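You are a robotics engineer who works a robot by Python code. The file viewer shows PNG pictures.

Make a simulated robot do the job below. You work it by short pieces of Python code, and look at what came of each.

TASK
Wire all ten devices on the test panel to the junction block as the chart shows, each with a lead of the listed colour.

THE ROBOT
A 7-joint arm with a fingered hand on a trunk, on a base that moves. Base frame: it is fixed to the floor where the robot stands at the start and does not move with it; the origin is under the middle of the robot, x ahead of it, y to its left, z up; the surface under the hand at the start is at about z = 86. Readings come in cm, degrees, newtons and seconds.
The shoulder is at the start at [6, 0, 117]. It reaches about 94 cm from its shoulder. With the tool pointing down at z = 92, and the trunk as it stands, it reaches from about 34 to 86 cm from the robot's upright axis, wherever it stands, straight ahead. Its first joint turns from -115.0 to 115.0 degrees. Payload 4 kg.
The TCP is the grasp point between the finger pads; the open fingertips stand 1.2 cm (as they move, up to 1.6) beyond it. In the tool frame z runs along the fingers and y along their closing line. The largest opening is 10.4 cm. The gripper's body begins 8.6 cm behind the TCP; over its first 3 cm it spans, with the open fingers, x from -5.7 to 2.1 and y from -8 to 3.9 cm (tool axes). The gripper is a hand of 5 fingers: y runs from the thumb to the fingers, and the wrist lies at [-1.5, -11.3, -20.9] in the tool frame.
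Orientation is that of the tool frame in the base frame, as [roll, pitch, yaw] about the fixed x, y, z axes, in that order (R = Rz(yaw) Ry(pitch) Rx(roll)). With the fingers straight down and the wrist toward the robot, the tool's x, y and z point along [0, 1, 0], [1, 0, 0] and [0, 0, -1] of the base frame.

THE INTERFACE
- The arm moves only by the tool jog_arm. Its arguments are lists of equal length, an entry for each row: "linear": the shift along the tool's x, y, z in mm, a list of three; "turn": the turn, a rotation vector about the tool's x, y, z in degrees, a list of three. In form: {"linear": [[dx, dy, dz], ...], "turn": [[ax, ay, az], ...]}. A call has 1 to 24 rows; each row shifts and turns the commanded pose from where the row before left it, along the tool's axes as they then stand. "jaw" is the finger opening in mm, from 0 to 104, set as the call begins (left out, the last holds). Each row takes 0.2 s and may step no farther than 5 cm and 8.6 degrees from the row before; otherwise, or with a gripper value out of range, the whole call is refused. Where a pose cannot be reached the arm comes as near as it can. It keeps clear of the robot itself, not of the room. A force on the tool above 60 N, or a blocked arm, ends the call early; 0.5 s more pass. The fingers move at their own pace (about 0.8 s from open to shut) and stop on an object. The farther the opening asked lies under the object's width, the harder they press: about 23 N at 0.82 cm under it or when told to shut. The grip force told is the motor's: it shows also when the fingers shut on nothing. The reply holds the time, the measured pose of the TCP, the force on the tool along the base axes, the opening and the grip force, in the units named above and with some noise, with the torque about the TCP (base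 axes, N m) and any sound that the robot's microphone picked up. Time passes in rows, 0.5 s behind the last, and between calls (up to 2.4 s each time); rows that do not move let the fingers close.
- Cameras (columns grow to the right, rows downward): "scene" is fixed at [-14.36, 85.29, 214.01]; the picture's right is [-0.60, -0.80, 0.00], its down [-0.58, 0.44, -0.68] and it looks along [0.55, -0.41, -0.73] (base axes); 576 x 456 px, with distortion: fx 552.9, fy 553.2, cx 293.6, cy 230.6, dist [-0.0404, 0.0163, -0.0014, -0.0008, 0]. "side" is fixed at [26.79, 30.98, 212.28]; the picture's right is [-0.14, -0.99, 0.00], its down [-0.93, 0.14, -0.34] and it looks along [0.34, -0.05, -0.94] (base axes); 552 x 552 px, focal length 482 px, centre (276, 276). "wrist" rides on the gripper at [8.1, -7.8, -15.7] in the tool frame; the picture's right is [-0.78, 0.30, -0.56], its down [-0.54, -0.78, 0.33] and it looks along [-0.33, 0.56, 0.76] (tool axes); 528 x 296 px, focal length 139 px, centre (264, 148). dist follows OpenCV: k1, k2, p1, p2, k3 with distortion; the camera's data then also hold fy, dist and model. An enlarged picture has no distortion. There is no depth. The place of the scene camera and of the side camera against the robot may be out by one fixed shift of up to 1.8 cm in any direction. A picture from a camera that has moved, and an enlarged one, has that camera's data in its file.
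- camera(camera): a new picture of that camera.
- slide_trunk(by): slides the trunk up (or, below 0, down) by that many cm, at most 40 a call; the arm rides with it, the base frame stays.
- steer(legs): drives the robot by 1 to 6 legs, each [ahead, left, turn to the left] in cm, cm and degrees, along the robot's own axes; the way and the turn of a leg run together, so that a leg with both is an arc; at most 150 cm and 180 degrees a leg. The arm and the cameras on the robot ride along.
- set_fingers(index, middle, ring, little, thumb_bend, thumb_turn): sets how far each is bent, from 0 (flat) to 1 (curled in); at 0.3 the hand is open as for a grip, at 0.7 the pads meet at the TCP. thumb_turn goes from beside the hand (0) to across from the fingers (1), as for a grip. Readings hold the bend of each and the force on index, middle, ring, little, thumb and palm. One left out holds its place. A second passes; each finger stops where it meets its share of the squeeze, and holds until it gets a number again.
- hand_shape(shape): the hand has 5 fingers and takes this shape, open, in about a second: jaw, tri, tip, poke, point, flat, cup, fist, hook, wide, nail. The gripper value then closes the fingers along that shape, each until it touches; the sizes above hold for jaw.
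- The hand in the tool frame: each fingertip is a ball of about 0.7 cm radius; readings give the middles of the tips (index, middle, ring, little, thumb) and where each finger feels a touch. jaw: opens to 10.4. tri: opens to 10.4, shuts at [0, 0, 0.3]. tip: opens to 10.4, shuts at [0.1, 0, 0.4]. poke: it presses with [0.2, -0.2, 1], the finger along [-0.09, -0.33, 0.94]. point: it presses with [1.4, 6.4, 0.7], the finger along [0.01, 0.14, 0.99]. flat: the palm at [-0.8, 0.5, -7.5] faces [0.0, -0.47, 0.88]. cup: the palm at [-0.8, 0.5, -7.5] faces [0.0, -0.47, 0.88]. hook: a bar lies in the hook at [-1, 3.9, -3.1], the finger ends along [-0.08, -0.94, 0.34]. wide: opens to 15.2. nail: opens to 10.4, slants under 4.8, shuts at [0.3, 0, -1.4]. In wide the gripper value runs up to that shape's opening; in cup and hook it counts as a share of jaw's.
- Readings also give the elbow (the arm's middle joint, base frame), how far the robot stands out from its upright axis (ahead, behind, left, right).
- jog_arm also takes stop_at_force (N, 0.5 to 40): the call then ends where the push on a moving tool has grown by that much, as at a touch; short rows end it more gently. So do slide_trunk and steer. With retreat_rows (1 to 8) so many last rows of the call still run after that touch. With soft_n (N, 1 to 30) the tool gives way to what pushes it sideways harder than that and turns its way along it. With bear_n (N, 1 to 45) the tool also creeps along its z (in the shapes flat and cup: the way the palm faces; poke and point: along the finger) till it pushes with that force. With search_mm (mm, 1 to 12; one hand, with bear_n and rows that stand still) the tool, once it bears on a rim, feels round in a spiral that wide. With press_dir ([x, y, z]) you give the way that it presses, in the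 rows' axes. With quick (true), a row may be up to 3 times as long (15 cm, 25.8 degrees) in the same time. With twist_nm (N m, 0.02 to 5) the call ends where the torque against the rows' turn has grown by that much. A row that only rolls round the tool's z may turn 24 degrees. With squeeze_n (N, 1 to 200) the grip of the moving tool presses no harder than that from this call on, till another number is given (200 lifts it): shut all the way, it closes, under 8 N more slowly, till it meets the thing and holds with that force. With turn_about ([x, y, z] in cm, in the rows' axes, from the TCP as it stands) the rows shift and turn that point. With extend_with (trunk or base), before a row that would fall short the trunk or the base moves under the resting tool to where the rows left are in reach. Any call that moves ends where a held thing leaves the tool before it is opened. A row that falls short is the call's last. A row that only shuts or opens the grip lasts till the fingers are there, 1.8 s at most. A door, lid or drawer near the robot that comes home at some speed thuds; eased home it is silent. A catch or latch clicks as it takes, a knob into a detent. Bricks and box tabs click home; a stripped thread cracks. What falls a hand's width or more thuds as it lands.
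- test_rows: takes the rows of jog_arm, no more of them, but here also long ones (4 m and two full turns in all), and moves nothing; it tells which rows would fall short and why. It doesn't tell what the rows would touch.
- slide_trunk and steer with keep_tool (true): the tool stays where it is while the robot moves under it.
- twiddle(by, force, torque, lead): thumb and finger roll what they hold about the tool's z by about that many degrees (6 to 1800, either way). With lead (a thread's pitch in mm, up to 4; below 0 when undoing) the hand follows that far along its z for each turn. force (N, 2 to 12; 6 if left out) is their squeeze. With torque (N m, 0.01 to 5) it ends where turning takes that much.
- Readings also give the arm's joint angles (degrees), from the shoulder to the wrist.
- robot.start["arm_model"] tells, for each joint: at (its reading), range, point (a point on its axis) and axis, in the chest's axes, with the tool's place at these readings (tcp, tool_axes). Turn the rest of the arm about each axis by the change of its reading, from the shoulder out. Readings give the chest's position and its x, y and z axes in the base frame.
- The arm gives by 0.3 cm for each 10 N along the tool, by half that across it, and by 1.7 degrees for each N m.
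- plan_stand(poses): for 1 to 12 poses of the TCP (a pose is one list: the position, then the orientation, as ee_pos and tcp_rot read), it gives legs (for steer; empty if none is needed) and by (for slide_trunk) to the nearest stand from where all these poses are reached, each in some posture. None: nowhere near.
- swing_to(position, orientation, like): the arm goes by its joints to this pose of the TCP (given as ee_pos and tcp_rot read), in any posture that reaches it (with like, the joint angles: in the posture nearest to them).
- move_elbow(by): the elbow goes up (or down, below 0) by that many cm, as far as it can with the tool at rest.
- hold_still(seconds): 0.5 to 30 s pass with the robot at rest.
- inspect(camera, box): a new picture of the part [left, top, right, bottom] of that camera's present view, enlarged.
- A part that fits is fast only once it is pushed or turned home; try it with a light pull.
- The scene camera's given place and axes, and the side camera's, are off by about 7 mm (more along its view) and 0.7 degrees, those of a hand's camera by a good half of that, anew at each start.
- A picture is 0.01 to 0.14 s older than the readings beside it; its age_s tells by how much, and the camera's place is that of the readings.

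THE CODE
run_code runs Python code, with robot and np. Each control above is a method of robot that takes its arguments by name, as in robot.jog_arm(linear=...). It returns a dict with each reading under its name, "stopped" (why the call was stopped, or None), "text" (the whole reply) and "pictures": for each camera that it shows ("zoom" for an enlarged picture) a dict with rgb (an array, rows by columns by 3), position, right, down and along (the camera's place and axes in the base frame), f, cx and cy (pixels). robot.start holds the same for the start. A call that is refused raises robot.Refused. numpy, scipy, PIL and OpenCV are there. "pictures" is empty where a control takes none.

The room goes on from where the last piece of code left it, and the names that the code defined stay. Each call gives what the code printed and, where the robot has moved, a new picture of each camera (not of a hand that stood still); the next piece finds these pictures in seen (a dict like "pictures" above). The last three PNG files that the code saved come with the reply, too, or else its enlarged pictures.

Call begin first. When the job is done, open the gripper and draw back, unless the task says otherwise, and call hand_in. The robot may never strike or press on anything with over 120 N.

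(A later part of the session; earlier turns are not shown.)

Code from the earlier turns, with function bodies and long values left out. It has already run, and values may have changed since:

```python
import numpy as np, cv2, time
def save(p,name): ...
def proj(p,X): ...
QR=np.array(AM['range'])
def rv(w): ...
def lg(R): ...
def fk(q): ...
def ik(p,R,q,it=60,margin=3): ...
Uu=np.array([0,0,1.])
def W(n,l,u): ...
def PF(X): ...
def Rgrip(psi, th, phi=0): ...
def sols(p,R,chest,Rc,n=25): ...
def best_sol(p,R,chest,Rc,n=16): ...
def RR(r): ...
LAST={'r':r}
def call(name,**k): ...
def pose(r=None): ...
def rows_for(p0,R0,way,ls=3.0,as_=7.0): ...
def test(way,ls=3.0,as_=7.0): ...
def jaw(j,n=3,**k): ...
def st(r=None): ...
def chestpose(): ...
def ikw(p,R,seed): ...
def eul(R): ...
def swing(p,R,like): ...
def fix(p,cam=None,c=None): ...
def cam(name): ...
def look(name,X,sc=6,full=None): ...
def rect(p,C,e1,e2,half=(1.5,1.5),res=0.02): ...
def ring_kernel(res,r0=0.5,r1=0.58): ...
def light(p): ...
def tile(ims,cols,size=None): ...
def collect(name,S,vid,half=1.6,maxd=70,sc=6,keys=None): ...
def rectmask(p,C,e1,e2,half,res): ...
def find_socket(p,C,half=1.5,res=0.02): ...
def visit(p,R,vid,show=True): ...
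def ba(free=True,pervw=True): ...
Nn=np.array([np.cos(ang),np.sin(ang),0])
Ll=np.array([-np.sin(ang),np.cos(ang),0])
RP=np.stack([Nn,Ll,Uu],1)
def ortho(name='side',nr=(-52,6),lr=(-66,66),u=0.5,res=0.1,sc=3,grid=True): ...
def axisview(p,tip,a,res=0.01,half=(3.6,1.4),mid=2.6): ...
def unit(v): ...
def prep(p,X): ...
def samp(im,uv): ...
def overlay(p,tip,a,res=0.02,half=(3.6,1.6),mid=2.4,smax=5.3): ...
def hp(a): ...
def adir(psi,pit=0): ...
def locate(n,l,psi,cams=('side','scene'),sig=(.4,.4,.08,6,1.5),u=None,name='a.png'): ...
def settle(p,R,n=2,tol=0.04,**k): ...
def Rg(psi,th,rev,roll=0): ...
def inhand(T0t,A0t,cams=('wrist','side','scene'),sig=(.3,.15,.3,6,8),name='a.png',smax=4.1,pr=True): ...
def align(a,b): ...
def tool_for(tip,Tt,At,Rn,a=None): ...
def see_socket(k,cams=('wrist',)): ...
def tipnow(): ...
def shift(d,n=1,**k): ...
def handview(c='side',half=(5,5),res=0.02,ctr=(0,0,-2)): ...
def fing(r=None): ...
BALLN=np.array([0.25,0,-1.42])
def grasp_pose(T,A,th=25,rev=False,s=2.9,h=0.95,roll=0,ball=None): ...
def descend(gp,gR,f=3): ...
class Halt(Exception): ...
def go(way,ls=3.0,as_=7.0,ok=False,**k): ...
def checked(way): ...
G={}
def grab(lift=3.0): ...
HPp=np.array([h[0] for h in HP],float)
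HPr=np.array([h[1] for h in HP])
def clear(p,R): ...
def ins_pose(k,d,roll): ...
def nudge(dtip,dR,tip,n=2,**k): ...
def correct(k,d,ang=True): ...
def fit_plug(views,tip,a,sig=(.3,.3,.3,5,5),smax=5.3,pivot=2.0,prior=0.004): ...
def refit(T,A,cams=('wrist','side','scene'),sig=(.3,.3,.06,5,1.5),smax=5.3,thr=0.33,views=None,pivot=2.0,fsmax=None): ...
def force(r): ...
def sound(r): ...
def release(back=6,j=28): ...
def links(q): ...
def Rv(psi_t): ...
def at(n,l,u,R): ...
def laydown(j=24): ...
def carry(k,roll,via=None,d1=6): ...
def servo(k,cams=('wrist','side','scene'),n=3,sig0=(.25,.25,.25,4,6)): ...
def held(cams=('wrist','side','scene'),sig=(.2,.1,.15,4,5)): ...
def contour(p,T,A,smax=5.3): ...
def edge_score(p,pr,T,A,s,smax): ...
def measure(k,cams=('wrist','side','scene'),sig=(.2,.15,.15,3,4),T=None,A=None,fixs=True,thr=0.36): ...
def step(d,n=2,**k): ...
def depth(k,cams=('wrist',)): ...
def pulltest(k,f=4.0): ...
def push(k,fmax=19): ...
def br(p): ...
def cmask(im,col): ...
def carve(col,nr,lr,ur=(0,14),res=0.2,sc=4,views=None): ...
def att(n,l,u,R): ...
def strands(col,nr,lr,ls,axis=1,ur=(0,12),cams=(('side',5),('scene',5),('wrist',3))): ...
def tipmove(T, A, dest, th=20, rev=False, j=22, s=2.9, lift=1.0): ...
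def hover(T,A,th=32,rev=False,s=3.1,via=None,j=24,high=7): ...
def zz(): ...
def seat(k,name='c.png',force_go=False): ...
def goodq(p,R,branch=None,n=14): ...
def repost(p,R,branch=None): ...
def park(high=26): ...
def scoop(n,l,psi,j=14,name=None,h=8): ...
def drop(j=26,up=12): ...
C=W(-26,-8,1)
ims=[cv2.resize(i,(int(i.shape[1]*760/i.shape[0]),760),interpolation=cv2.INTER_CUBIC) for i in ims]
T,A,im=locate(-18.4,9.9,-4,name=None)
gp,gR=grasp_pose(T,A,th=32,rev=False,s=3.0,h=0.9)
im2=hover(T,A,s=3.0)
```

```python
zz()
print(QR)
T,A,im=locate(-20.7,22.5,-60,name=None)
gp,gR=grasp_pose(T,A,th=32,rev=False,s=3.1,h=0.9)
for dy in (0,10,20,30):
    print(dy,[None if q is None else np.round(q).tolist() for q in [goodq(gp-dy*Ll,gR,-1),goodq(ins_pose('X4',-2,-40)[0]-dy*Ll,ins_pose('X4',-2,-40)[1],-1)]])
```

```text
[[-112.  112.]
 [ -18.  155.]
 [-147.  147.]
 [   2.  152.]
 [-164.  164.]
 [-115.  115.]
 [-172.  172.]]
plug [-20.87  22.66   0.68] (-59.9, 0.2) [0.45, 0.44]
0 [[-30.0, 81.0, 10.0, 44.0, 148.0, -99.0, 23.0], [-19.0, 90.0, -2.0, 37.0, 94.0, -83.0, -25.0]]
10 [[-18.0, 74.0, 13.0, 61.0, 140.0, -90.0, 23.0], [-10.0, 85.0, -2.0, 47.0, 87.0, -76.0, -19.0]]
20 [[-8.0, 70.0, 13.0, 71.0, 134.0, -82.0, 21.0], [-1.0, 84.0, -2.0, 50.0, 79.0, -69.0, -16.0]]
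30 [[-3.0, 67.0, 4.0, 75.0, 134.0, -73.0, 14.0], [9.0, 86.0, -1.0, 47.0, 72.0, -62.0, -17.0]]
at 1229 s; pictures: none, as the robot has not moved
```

```python
zz()
call('steer',legs=[[0,14,0]]);st();print(PF(chestpose()[0]),np.round(chestpose()[1].T@Nn,3))
T,A,im=locate(-20.87,22.66,-60,name=None)
gp,gR=grasp_pose(T,A,th=32,rev=False,s=3.1,h=0.9)
repost(gp+18*Uu,gR,-1)
im2=hover(T,A,s=3.1)
save(im2,'a.png')
```

```text
t 1230.5 P [-51.65 -24.46  25.93] F [-0.11 -0.28  0.5 ] w 2.36 ff 0.0 q [77, 15, 2, 107, 36, 26, -28] stop None
[-77.71  21.61  30.52] [1.   0.01 0.  ]
plug [-20.81  22.69   0.69] (-58.7, 0.4) [0.47, 0.43]
t 1235.2 P [-22.25  24.99  17.58] F [0.33 0.3  0.2 ] w 2.37 ff 0.0 q [-18, 50, 6, 73, 144, -96, 11] stop None
t 1237.5 P [-22.28  24.74   1.53] F [0.13 0.46 0.22] w 2.37 ff 0.1 q [-18, 67, 6, 70, 143, -83, 19] stop None
plug [-20.87  22.72   0.64] (-59.3, -0.1) {'wrist': 0.43, 'side': 0.37, 'scene': 0.03} moved [-0.05  0.03 -0.05]
at 1237 s; pictures: scene, wrist, side, a.png
```

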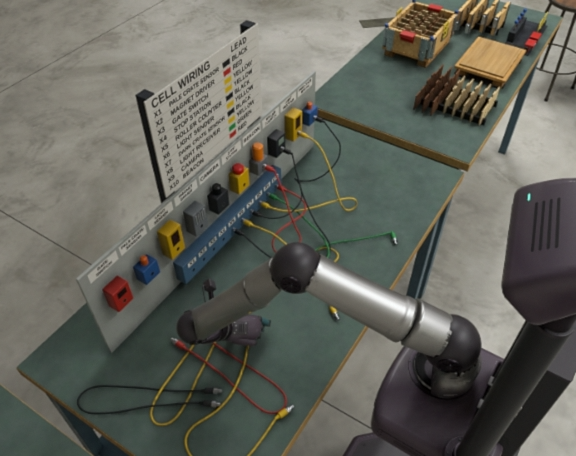

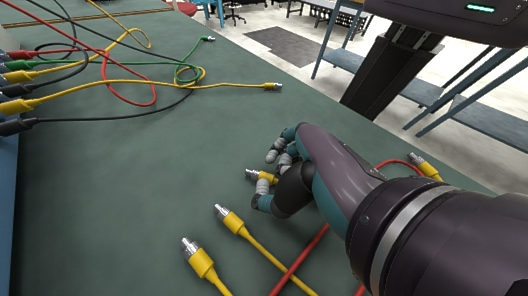

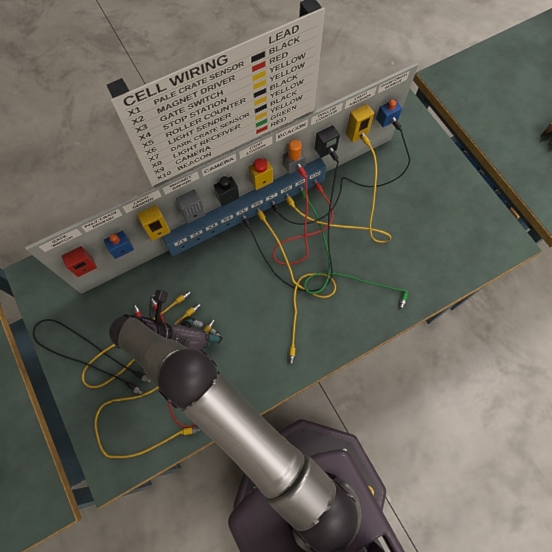

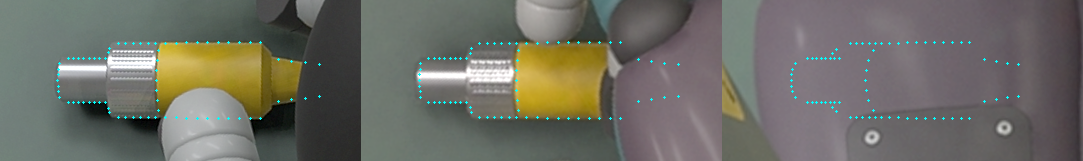

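```python
zz()
im=grab(3)
carry('X4',-40,via=[at(-25,14,8,Rg(-50,32,False)),at(-24,4,9,Rg(-20,32,False))],d1=5)
im=servo('X4',n=2,sig0=(.3,.25,.4,4,9))
save(im,'b.png')
```

```text
down -0.04 [0.0, 1.4, 0.0, 0.0, 0.0, 0.1] [None, [-0.61, 0.27, -2.39], None, None, None]
  t 1243.4 ff 10.3 [12.3, 0.0, 0.0, 0.1, 11.6, 0.0] tips [0.3, 0.99, -1.4] [0.32, -1.4, -1.48] touch [0.25, 0.58, -1.31] [0.27, -0.91, -1.5] 
  t 1244.9 ff 10.2 [11.4, 0.0, 0.1, 0.0, 11.3, 0.0] tips [0.3, 0.99, -1.4] [0.32, -1.4, -1.48] touch [0.24, 0.62, -1.39] [0.31, -0.75, -1.44] 
held [-20.54  22.77   3.6 ] (-56.8, 4.3) {'wrist': 0.41, 'side': 0.28, 'scene': 0.08} tool [ 2.81 -0.25  0.38] [ 0.89 -0.04  0.46] pinch [ 0.06 -0.12 -1.06]
clear at seat (2.8, 0.8)
t 1251.6 P [-4.    6.16  4.96] F [-0.63  0.28 -0.39] w 0.79 ff 10.4 q [-13, 79, -14, 61, 96, -66, -18] stop None
  t 1251.6 ff 10.4 [11.5, 0.1, 0.1, 0.1, 11.6, 0.0] tips [0.24, 1.06, -1.34] [0.32, -1.4, -1.48] touch [0.29, 0.57, -1.24] [0.29, -0.91, -1.48] 
elbow [-38.    28.87  37.34]
meas X4 [-1.37  0.46  0.5 ] (1.2, 2.7) {'wrist': 0.51, 'side': 0.67, 'scene': 0.52} {'wrist': 0.07, 'side': 0.01, 'scene': 0.01} tool [ 3.06 -0.3  -0.22] [ 0.91 -0.03  0.42]
meas X4 [-0.66 -0.01 -0.05] (-0.4, 0.3) {'wrist': 0.47, 'side': 0.51, 'scene': 0.29} {'wrist': 0.09, 'side': 0.0, 'scene': 0.01} tool [ 3.11 -0.24 -0.1 ] [ 0.9  -0.02  0.43]
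at 1254 s; pictures: scene, wrist, side, b.png
```

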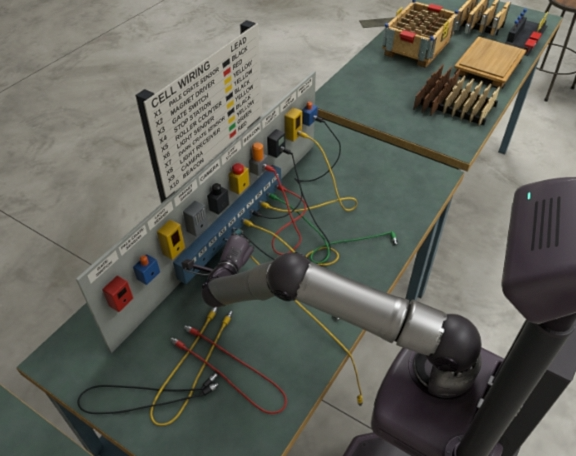

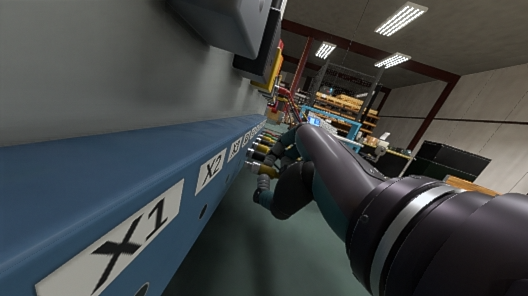

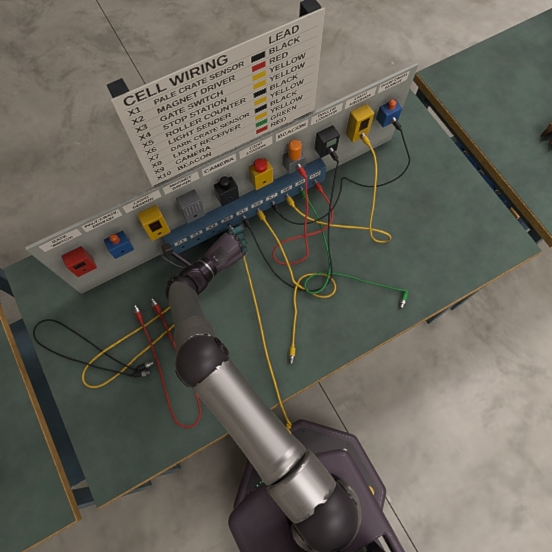

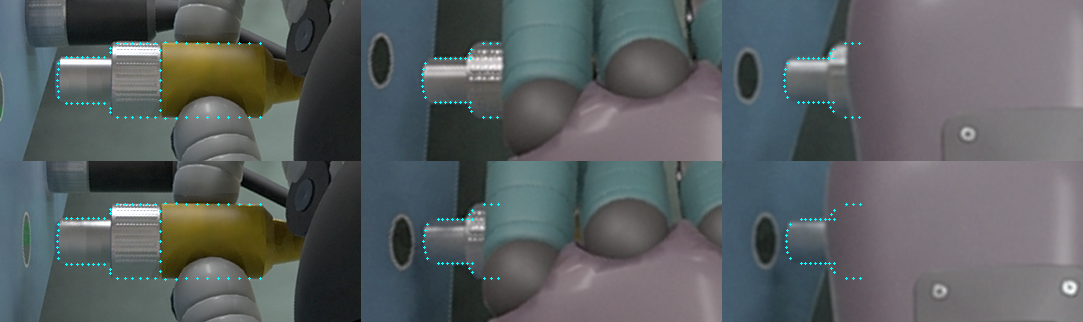

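```python
zz()
ok=seat('X4')
if ok:
    go(checked([(W(-18,12,22),Rg(0,32,False))]))
    park()
    save(ortho(nr=(-66,6),lr=(-40,72),res=0.09),'z.png')
```

```text
clear (2.4, 0.9) cam [-0.37 24.32 13.39]
push -0.15:0.1 0.10:1.6 0.35:2.8 0.60:5.4 0.85:6.7 1.10:10.9 1.35:14.0 1.53:12.0 1.71:13.6 1.89:16.6 2.07:18.7 2.25:20.9 lat [0.97 0.  ]
  t 1265.7 ff 23.2 [24.5, 0.1, 0.0, 0.0, 25.8, 0.0] tips [0.24, 1.1, -1.44] [-0.12, -1.16, -1.7] touch [0.33, 0.72, -1.39] [0.03, -0.83, -1.72] 
pull -0.50:-12.8 -0.50:-1.0 -0.25:3.6 -0.08:5.5
t 1276.3 P [-7.43  8.52  9.63] F [-0.21  0.29 -0.2 ] w 2.82 ff 0.1 q [-16, 69, -13, 72, 97, -69, -20] stop None
SEATED X4
t 1282.7 P [-51.46 -24.39  25.95] F [ 0.89  0.09 -0.9 ] w 2.82 ff 0.0 q [76, 15, 1, 107, 36, 26, -29] stop None
at 1283 s; pictures: scene, wrist, side, c.png, z.png
```

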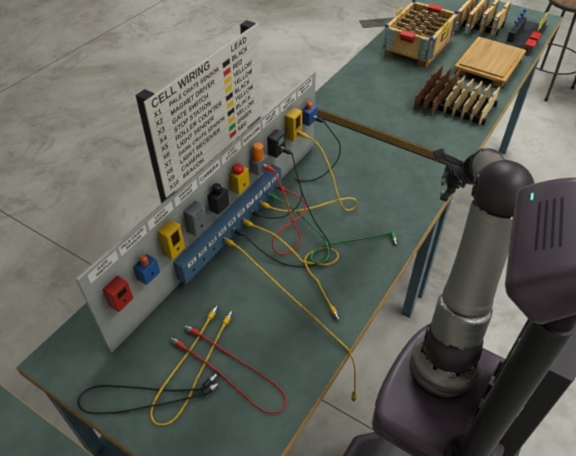

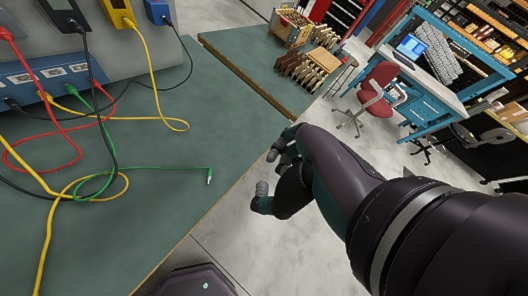

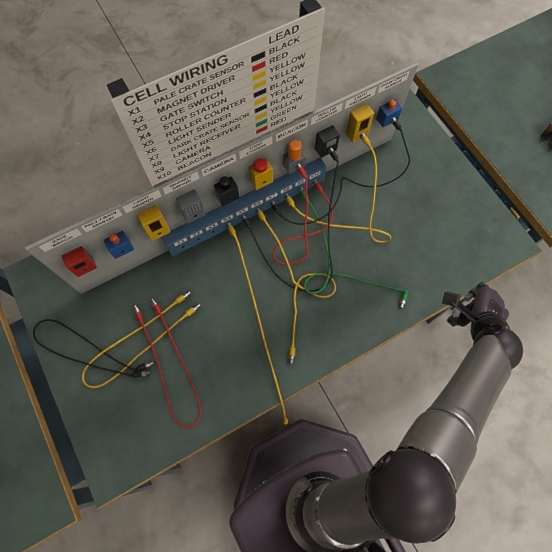

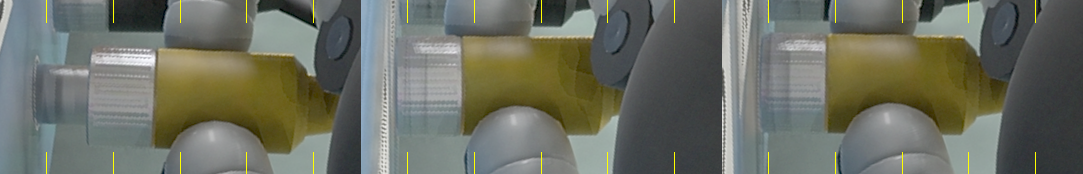

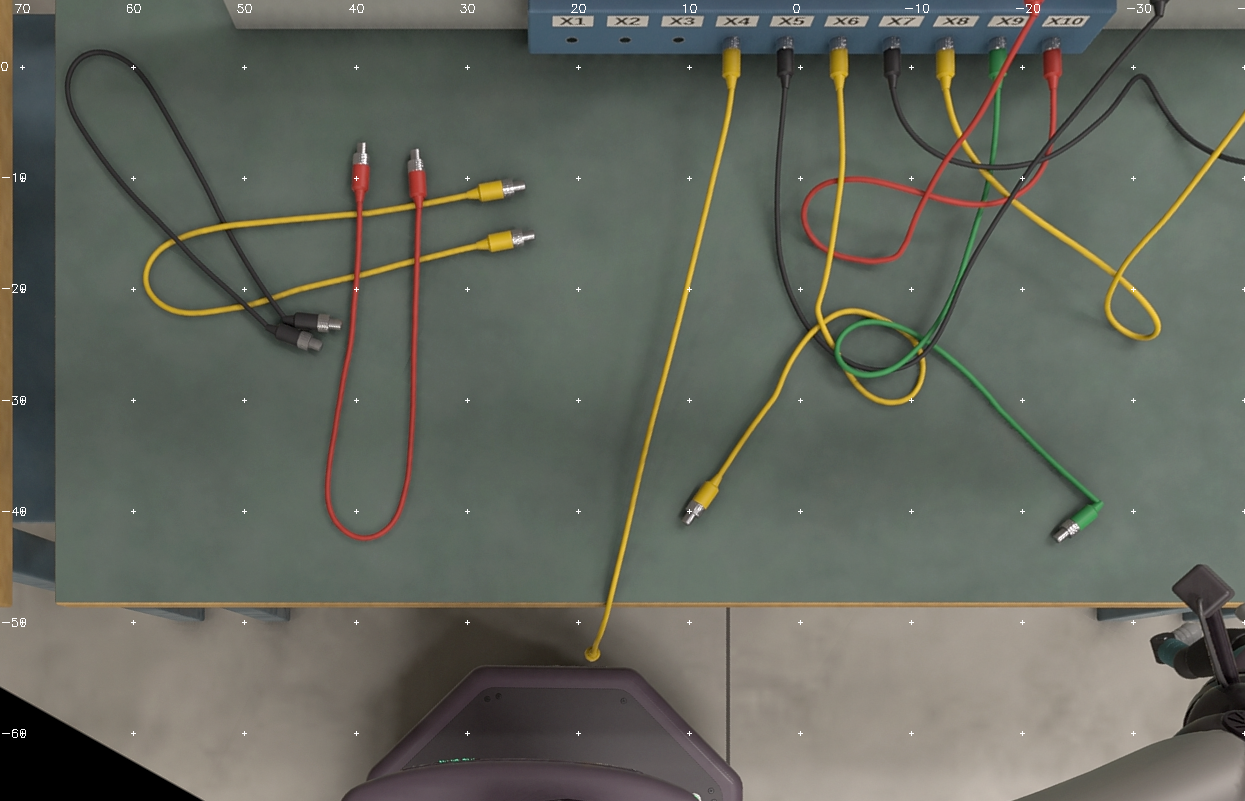

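```python
zz()
print('chest base',chestpose()[0], LAST['r'].keys())
C=W(-53,19,-12)
vs=[look('side',C,6),look('scene',C,5)]
ims=[br(v) for v in vs]
print([i.shape for i in ims])
H=max(i.shape[0] for i in ims)
save(np.hstack([np.pad(i,((0,H-i.shape[0]),(0,0),(0,0))) for i in ims]),'z.png')
```

```text
chest base [  7.87  22.33 116.59] dict_keys(['stopped', 'text', 't', 'ee_pos', 'tcp_rot', 'wrist_force', 'ft_torque', 'gripper_width', 'finger_force', 'shape', 'bend', 'finger forces', 'fingertips', 'joint angles', 'elbow', 'trunk travel left (down, up)', 'robot x, y, heading', 'stands out', 'chest position', 'chest axes', 'pictures'])
[(552, 552, 3), (454, 576, 3)]
at 1283 s; pictures: z.png
```

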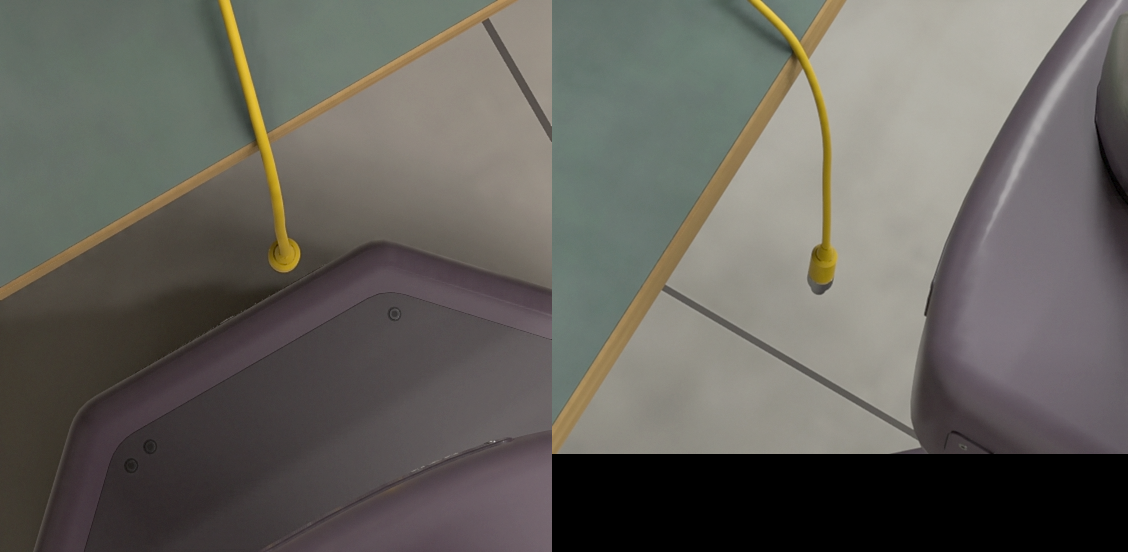

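```python
zz()
from scipy.optimize import least_squares
def tri(vs,uvs,x0):
    r=least_squares(lambda X:np.concatenate([np.ravel(proj(v,X))-np.array(u) for v,u in zip(vs,uvs)]),x0);return r.x,r.fun
X,e=tri(vs,[(284,255),(273,256)],C);print(PF(X),e)
print('hand cloud',HPp.shape,HPp[0],HPr[0],BALLN)
print(LAST['r']['stands out'],LAST['r']['trunk travel left (down, up)'])
Th=X-4.2*Uu
def Rhang(beta,th=32,a=None):
    a=-Uu if a is None else a
    h=np.cos(np.radians(beta))*Ll-np.sin(np.radians(beta))*Nn;h=unit(h-(h@a)*a)
    c,s=np.cos(np.radians(th)),np.sin(np.radians(th))
    x=c*a+s*h;z=s*a-c*h;return np.array([x,np.cross(z,x),z]).T
def edgeclear(p,R):
    X=PF(p+HPp@R.T);dn=np.maximum(-48.3-X[:,0],0);du=np.maximum(X[:,2],0)
    return round(float((np.hypot(dn,du)-HPr).min()),1)
for back,dy in((25,0),(35,0),(30,-15),(30,15),(40,-15)):
  for beta in (20,50,90,130):
    R=Rhang(beta);p=Th+3.1*Uu-R@BALLN
    q=goodq(p+back*Nn-dy*Ll,R)
    print(back,dy,beta,edgeclear(p,R),None if q is None else np.round(q).tolist())
```

```text
[-52.07  18.02 -18.03] [ 0.04  0.04 -0.07 -0.02]
hand cloud (9, 3) [  8.5  -8.5 -16.6] 2.1 [ 0.25  0.   -1.42]
[28.9, 27.6, 27.6, 52.0] [-74.6, 24.4]
25 0 20 -0.2 [-18.0, 95.0, -2.0, 93.0, 42.0, -70.0, -61.0]
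25 0 50 1.8 [3.0, 97.0, -1.0, 98.0, -5.0, -80.0, -70.0]
25 0 90 2.8 [20.0, 95.0, -5.0, 89.0, -62.0, -71.0, -71.0]
25 0 130 0.6 [29.0, 98.0, 1.0, 64.0, -118.0, -72.0, -51.0]
35 0 20 -0.2 [-10.0, 95.0, 2.0, 77.0, 40.0, -61.0, -77.0]
35 0 50 1.8 [3.0, 95.0, 0.0, 84.0, -5.0, -64.0, -70.0]
35 0 90 2.8 [18.0, 96.0, -2.0, 73.0, -66.0, -62.0, -57.0]
35 0 130 0.6 [23.0, 107.0, 0.0, 36.0, -118.0, -79.0, -33.0]
30 -15 20 -0.2 [-34.0, 96.0, -0.0, 75.0, 66.0, -61.0, -79.0]
30 -15 50 1.8 [-24.0, 95.0, -0.0, 88.0, 21.0, -68.0, -68.0]
30 -15 90 2.8 [-3.0, 95.0, -2.0, 86.0, -39.0, -67.0, -69.0]
30 -15 130 0.6 [9.0, 98.0, 0.0, 64.0, -99.0, -66.0, -49.0]
30 15 20 -0.2 [12.0, 95.0, 0.0, 86.0, 15.0, -66.0, -70.0]
30 15 50 1.8 [27.0, 95.0, -1.0, 85.0, -30.0, -65.0, -68.0]
30 15 90 2.8 [41.0, 97.0, 2.0, 65.0, -93.0, -63.0, -50.0]
30 15 130 0.6 [38.0, 116.0, -2.0, 13.0, -127.0, -95.0, -28.0]
40 -15 20 -0.2 [-26.0, 100.0, 4.0, 55.0, 65.0, -55.0, -96.0]
40 -15 50 1.8 [-18.0, 96.0, 1.0, 71.0, 18.0, -53.0, -75.0]
40 -15 90 2.8 [-0.0, 97.0, 1.0, 68.0, -48.0, -53.0, -57.0]
40 -15 130 0.6 [6.0, 108.0, -1.0, 33.0, -105.0, -70.0, -27.0]
at 1283 s; pictures: none, as the robot has not moved
```

```python
zz()
call('steer',legs=[[-30,0,0]]);st();print(PF(chestpose()[0]))
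beta=65
Rh=Rhang(beta);ph=Th+3.1*Uu-Rh@BALLN
zt=Rh[:,2];hb=unit(np.array([zt[0],zt[1],0]))
p0=ph-12*hb+32*Uu
q0=goodq(p0,Rh,-1);print(np.round(q0))
swing(p0,Rh,q0);st()
way=[(ph-12*hb+5*Uu,Rh),(ph-7*zt,Rh)]
print(test(way+[(ph,Rh)]),[edgeclear(*w) for w in way])
```

```text
t 1284.9 P [-82.21 -24.05  25.99] F [-0.54 -0.01 -0.6 ] w 2.82 ff 0.1 q [76, 15, 1, 107, 36, 26, -29] stop None
[-108.28   21.92   30.72]
[ -5.  35. -11. 144. -24. -66. -62.]
t 1289.1 P [-61.66  22.49  12.35] F [0.98 0.05 0.1 ] w 2.82 ff 0.0 q [-4, 34, -11, 144, -25, -66, -62] stop None
every row is in reach
fingertips at the last pose, as now bent (base frame): [[33.3, 30.3, 66.9], [30.9, 27.9, 69.6], [31.1, 27.6, 71.4], [31.0, 27.5, 72.7], [32.9, 26.0, 67.0]] [13.6, 8.1]
at 1289 s; pictures: scene, wrist, side
```

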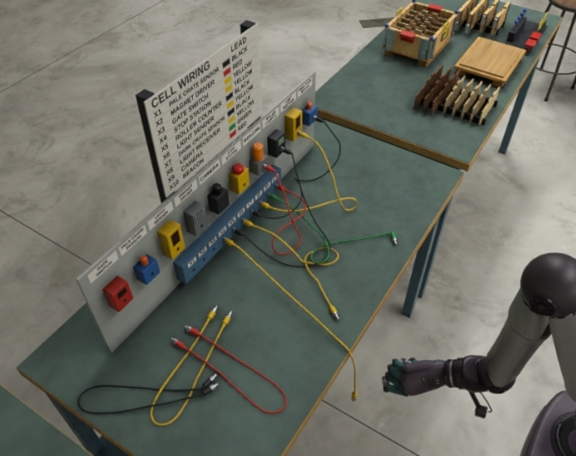

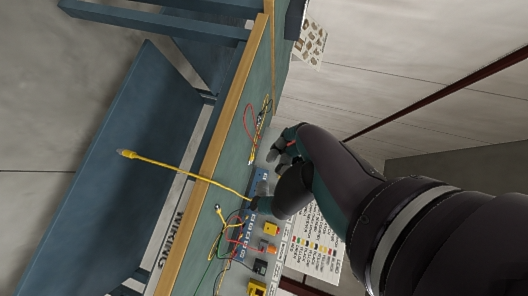

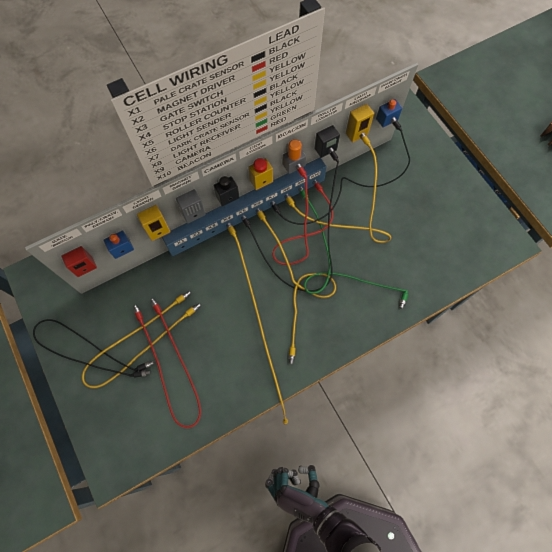

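```python
zz()
go(way,ls=2.5,jaw=32);call('hold_still',seconds=1);st()
Ah=unit(-Uu+0.01*Nn)
vs=[look('wrist',Th+2.2*Uu,5),look('scene',Th+2.2*Uu,6)]
T1,A1,s=fit_plug(vs,Th,Ah,(.6,.4,.4,4,4));print(PF(T1),A1@RP,s)
save(tile([overlay(v,T1,A1) for v in vs],2),'a.png')
save(np.hstack([cv2.resize(br(v),None,fx=400/v['rgb'].shape[0],fy=400/v['rgb'].shape[0])[:400] for v in vs]),'b.png')
```

```text
t 1294.2 P [-56.3   20.01 -15.83] F [ 0.13 -0.14 -0.11] w 3.22 ff 0.0 q [0, 90, -8, 105, -20, -82, -66] stop None
[-52.04  17.98 -22.19] [-0.01  0.01 -1.  ] [0.58, 0.41]
at 1294 s; pictures: scene, wrist, side, a.png, b.png
```

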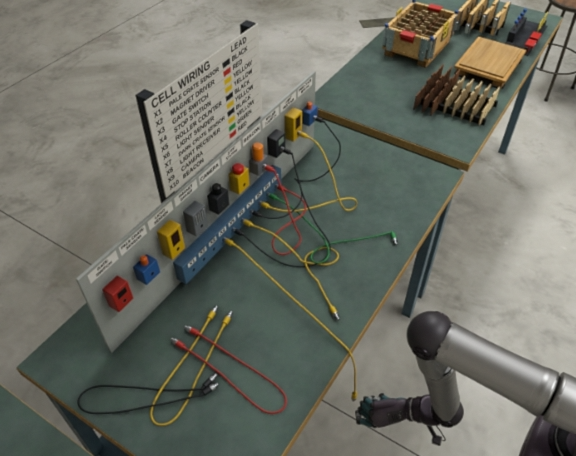

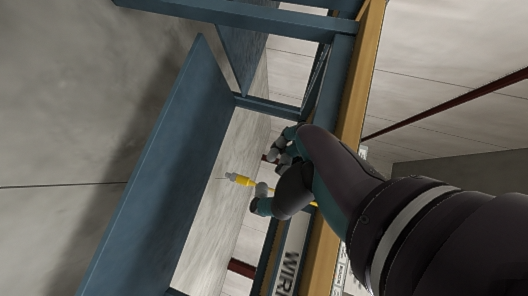

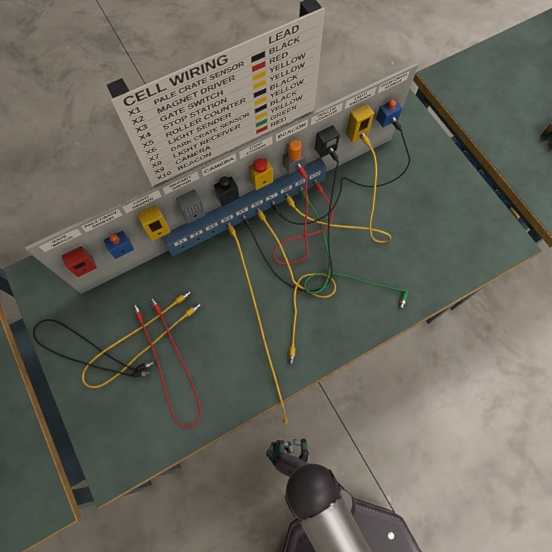

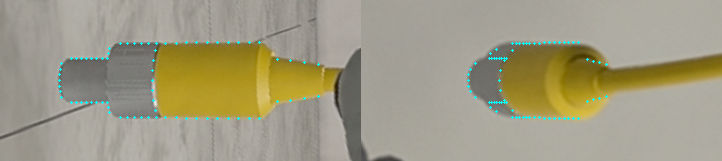

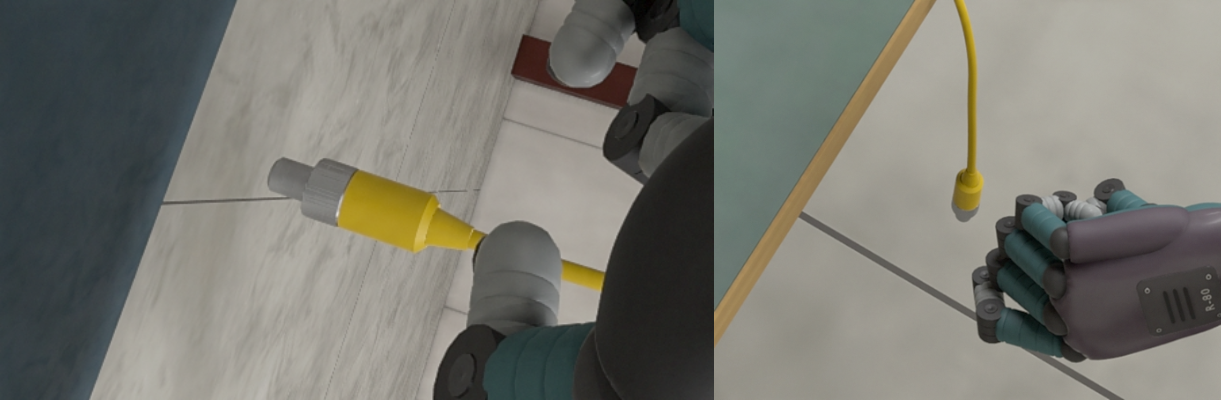

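```python
zz()
Rh=Rhang(beta,a=A1);hh=unit(np.sin(np.radians(32))*Rh[:,0]-np.cos(np.radians(32))*Rh[:,2])
ph=T1-3.1*A1+0.15*hh-Rh@BALLN
go([(ph+4*hh,Rh),(ph+2.0*hh,Rh)],ls=1,jaw=26);call('hold_still',seconds=0.6);st()
vs=[look('wrist',T1-2.2*A1,6),look('scene',T1-2.2*A1,6)]
T2,A2,s=fit_plug(vs,T1,A1,(.3,.3,.3,3,3));print(PF(T2),A2@RP,s)
ph=T2-3.1*A2+0.15*hh-Rh@BALLN
go((ph,Rh),ls=0.4,stop_at_force=3);call('hold_still',seconds=0.6);st();fing()
vs=[look('wrist',T1-2.2*A1,6),look('scene',T1-2.2*A1,6),look('side',T1-2.2*A1,6)]
T3,A3,s=fit_plug(vs[:2],T2,A2,(.3,.3,.3,3,3));print(PF(T3),A3@RP,s)
p,R=pose();print('pinch in tool',R.T@(T3-3.1*A3-p),R.T@A3)
save(np.hstack([cv2.resize(br(v),None,fx=400/v['rgb'].shape[0],fy=400/v['rgb'].shape[0])[:400] for v in vs]),'b.png')
```

```text
t 1296.6 P [-52.63  18.2  -19.83] F [-0.15  0.   -0.21] w 2.56 ff 0.1 q [2, 94, -10, 94, -21, -76, -62] stop None
[-51.91  18.03 -22.3 ] [ 0.03  0.   -1.  ] [0.5, 0.17]
t 1298.9 P [-50.85  17.55 -19.58] F [0.08 0.24 0.1 ] w 2.56 ff 0.1 q [2, 94, -10, 91, -22, -73, -61] stop None
  t 1298.9 ff 0.1 [0.0, 0.0, 0.1, 0.0, 0.1, 0.0] tips [0.21, 2.01, -1.3] [0.2, -2.08, -1.55] touch None None 
[-52.15  17.86 -22.1 ] [ 0.  0. -1.] [0.55, 0.13]
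pinch in tool [ 0.22 -0.28 -1.42] [ 0.84 -0.    0.54]
at 1299 s; pictures: scene, wrist, side, b.png
```

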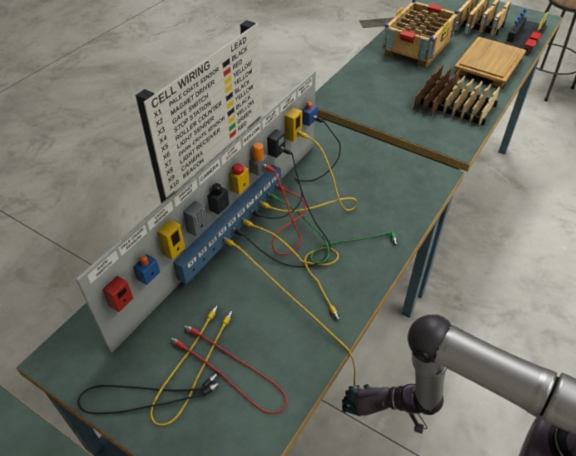

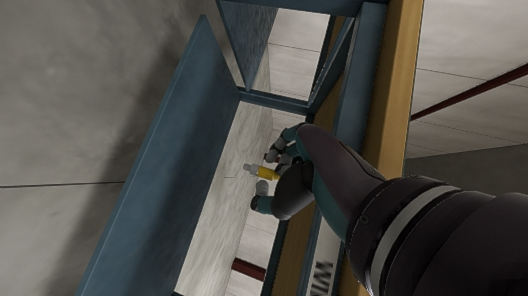

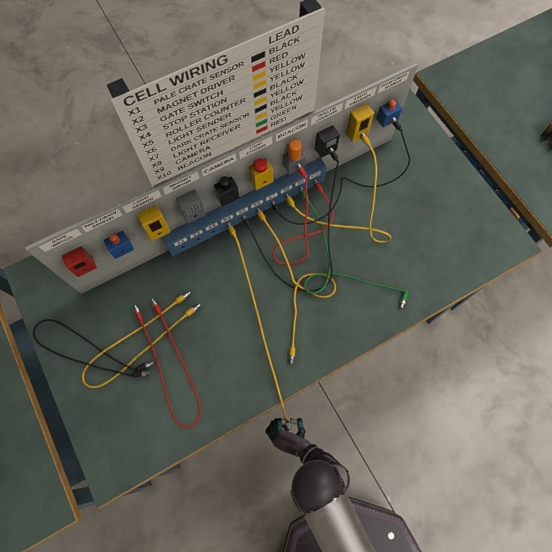

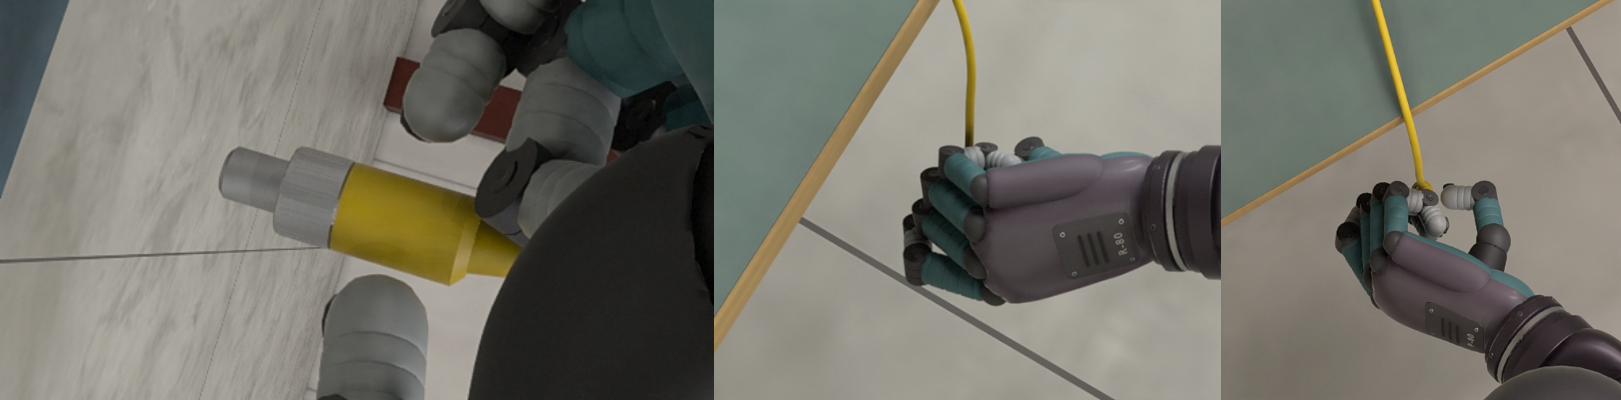

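```python
zz()
G.update(T=T3,A=A3,th=32,rev=False,s=3.1)
r=jaw(0,5);fing()
p,R=pose();G['Tt'],G['At']=R.T@(T3-p),R.T@A3
im=held(cams=('wrist',))
if max(LAST['r']['finger forces'])>5:
    go([(p+4*Uu-1.5*Nn,R),(p+16*Uu-4*Nn,R),(p+33*Uu-4*Nn,R)],ls=2,stop_at_force=None) if False else go([(p+4*Uu-1.5*Nn,R),(p+16*Uu-4*Nn,R),(p+33*Uu-4*Nn,R)],ls=1.5)
    st();fing();im=np.vstack([im,held(cams=('wrist',))])
save(im,'a.png')
```

```text
t 1301.3 ff 10.4 [10.1, 0.0, 0.1, 0.0, 10.4, 0.1] tips [0.36, 0.97, -1.29] [0.36, -1.43, -1.45] touch [0.07, 0.59, -0.81] [0.11, -0.89, -0.92] 
held [-52.18  17.94 -22.16] (114.6, -87.2) {'wrist': 0.49} tool [ 2.91 -0.22  0.25] [0.86 0.03 0.51] pinch [ 0.24 -0.3  -1.33]
t 1306.7 P [-54.91  17.66  13.12] F [-0.06  0.13  0.1 ] w 0.73 ff 10.0 q [-3, 35, -20, 131, -39, -58, -49] stop None
  t 1306.7 ff 10.0 [9.9, 0.0, 0.0, 0.0, 10.1, 0.1] tips [0.36, 0.97, -1.29] [0.36, -1.43, -1.45] touch [0.04, 0.52, -0.93] [0.13, -0.87, -0.97] 
held [-55.99  17.98  10.59] (69.3, -86.5) {'wrist': 0.43} tool [ 2.73 -0.18  0.43] [0.84 0.06 0.54] pinch [ 0.13 -0.36 -1.24]
at 1307 s; pictures: scene, wrist, side, a.png
```

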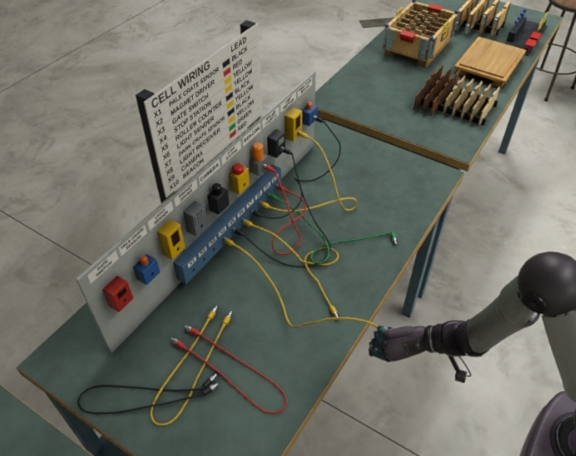

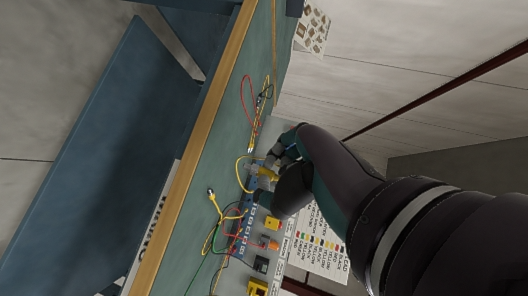

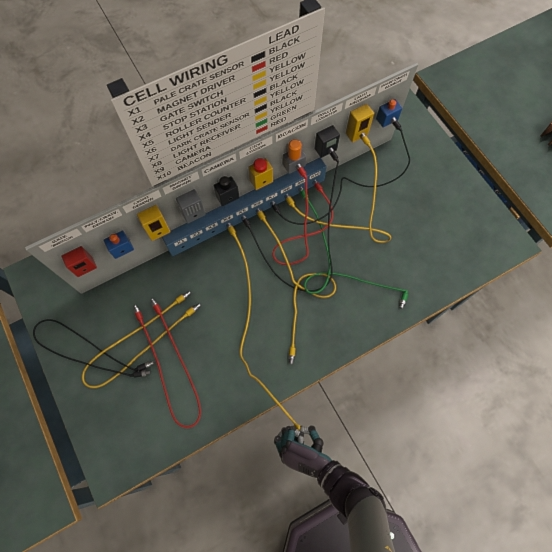

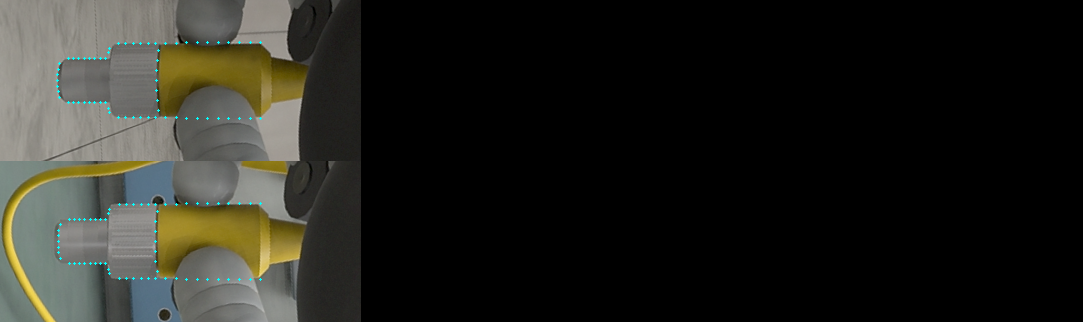

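```python
zz()
p,R=pose()
for ps in (20,50,80,110):
    Rt=Rg(ps,32,False);print(ps,np.degrees(np.linalg.norm(lg(R.T@Rt))).round(),test([at(-48,16,20,R),at(-46,14,20,Rt),at(-46,12,20,Rg(10,32,False))]).split('\n')[0])
way=[at(-48,16,20,R),at(-46,14,20,Rg(70,32,False)),at(-50,12,20,Rg(10,32,False))]
go(checked(way),ls=2,as_=6);st();fing()
im=held(cams=('wrist',))
```

```text
20 148.0 every row is in reach
50 128.0 every row is in reach
80 111.0 every row is in reach
110 98.0 every row is in reach
t 1315.2 P [-49.5   12.08  18.78] F [ 0.52 -0.31  0.2 ] w 0.73 ff 10.7 q [-42, 39, -55, 112, -17, 8, 110] stop None
  t 1315.2 ff 10.7 [10.0, 0.0, 0.1, 0.0, 9.6, 0.1] tips [0.43, 1.11, -1.29] [0.23, -1.41, -1.44] touch [0.15, 0.57, -0.91] [-0.04, -0.86, -0.88] 
held [-46.97  12.79  19.98] (9.2, 1.7) {'wrist': 0.37} tool [ 2.85 -0.26  0.37] [0.86 0.02 0.51] pinch [ 0.18 -0.31 -1.2 ]
at 1315 s; pictures: scene, wrist, side
```

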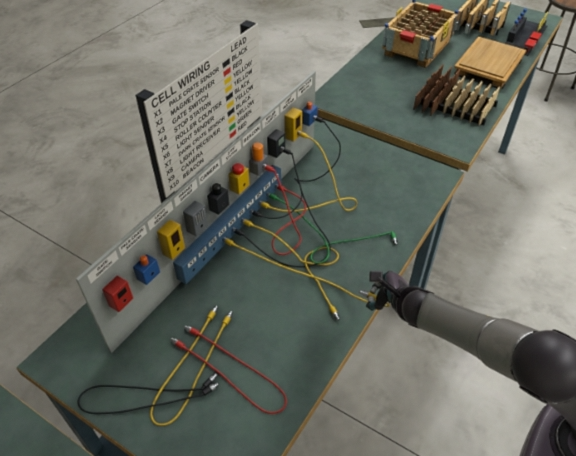

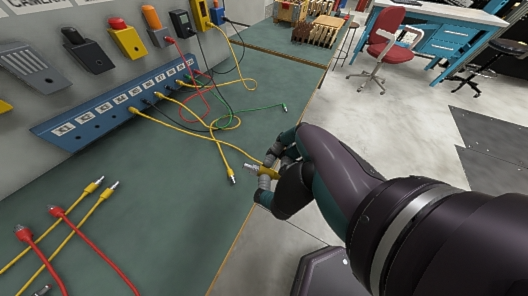

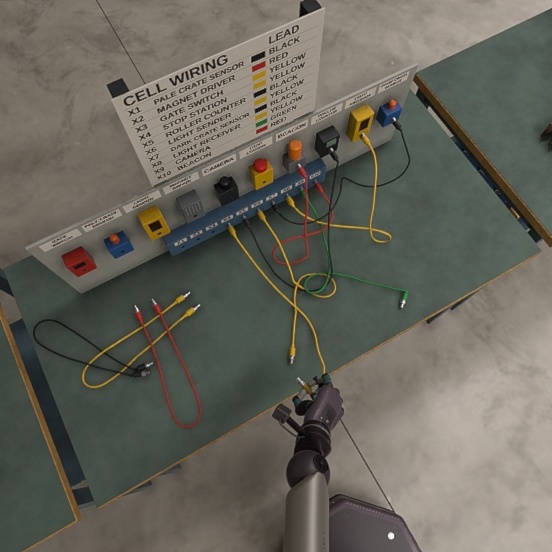

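```python
zz()
p,R=pose();q=np.array(LAST['r']['joint angles']);q1=goodq(p,R,-1);print(q,np.round(q1))
c,Rc=chestpose()
for t in np.linspace(0,1,6):
    o=fk(q+(q1-q)*t);print(PF(c+Rc@o[0]),np.degrees(np.linalg.norm(lg(R.T@Rc@o[1]))).round())
```

```text
[-42.5  38.6 -55.  112.2 -16.8   8.1 110.4] [  1.  26.   1. 112.  96. -30. -18.]
[-49.63  11.97  18.97] 0.0
[-47.83  15.24  17.25] 10.0
[-46.07  16.37  17.81] 15.0
[-45.34  15.35  18.98] 15.0
[-46.41  13.32  19.46] 10.0
[-49.5   12.08  18.78] 0.0
at 1315 s; pictures: none, as the robot has not moved
```

```python
zz()
swing(p,R,q1);st();fing()
c=PF(chestpose()[0])
call('steer',legs=[[-78.3-c[0],-10,0]]);st();fing();print(PF(chestpose()[0]))
im=held()
carry('stop',-20,via=[at(-15,-2,19,Rg(0,32,False))],d1=6)
im=servo('stop',n=2,sig0=(.3,.25,.4,4,9))
save(im,'b.png')
```

```text
Traceback (most recent call last):
  File "code116", line 2, in <module>
    swing(p,R,q1);st();fing()
    ~~~~~^^^^^^^^
  File "code12", line 10, in swing
    return call('swing_to',position=list(map(float,p)),orientation=eul(R),like=list(map(float,like)))
  File "code11", line 4, in call
    r=getattr(robot,name)(**k)
Refused: it found no way there; nothing moved
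at 1315 s; pictures: scene, wrist, side
```

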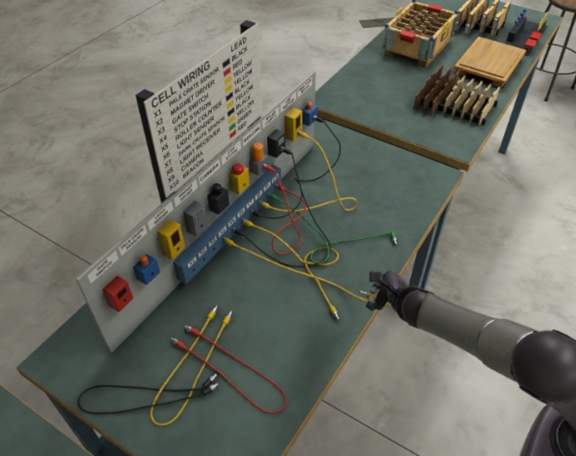

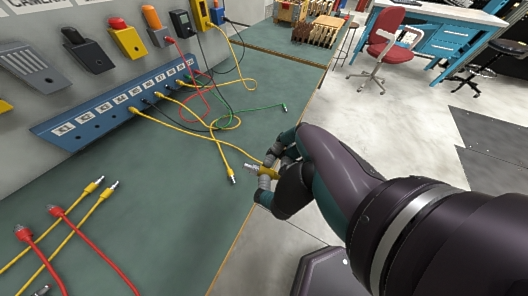

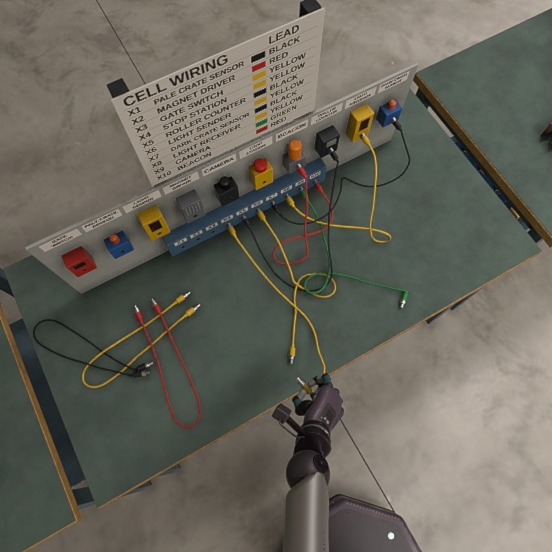

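```python
zz()
done=False
for tgt in [at(-42,10,22,Rg(10,32,False)),at(-36,8,20,Rg(0,32,False)),at(-40,10,22,Rg(-10,32,False,-20))]:
    q1=goodq(*tgt,-1)
    try:
        swing(tgt[0],tgt[1],q1);done=True;break
    except robot.Refused as e: print(e)
st();fing();print(done)
```

```text
it found no way there; nothing moved
it found no way there; nothing moved
it found no way there; nothing moved
t 1315.2 P [-49.5   12.08  18.78] F [ 0.52 -0.31  0.2 ] w 0.73 ff 10.7 q [-42, 39, -55, 112, -17, 8, 110] stop None
  t 1315.2 ff 10.7 [10.0, 0.0, 0.1, 0.0, 9.6, 0.1] tips [0.43, 1.11, -1.29] [0.23, -1.41, -1.44] touch [0.15, 0.57, -0.91] [-0.04, -0.86, -0.88] 
False
at 1315 s; pictures: scene, wrist, side
```

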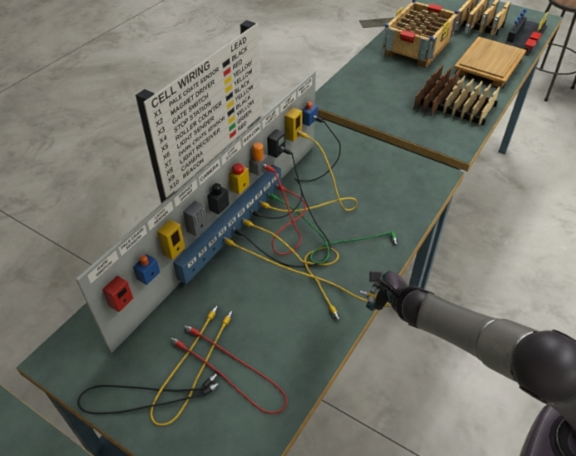

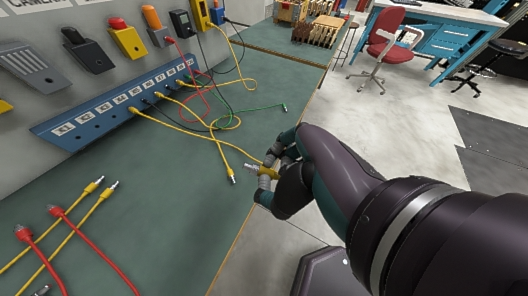

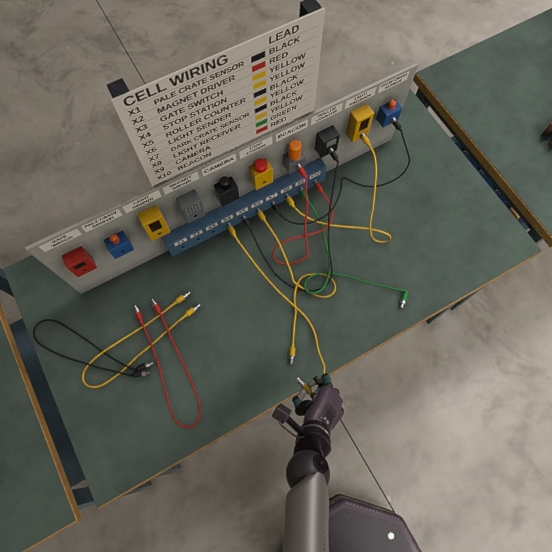

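```python
zz()
go(checked([at(-46,14,20,Rg(55,32,False))]),ls=2,as_=6);st()
print(PF(LAST['r']['elbow']))
if LAST['r']['joint angles'][5]<-8:
    r=call('move_elbow',by=20);st();print(PF(LAST['r']['elbow']));fing()
```

```text
t 1317.8 P [-45.6   14.38  18.74] F [0.23 0.88 0.1 ] w 0.73 ff 9.7 q [28, 31, 16, 106, -74, -5, 103] stop None
[-86.56  13.04  60.52]
at 1318 s; pictures: scene, wrist, side
```

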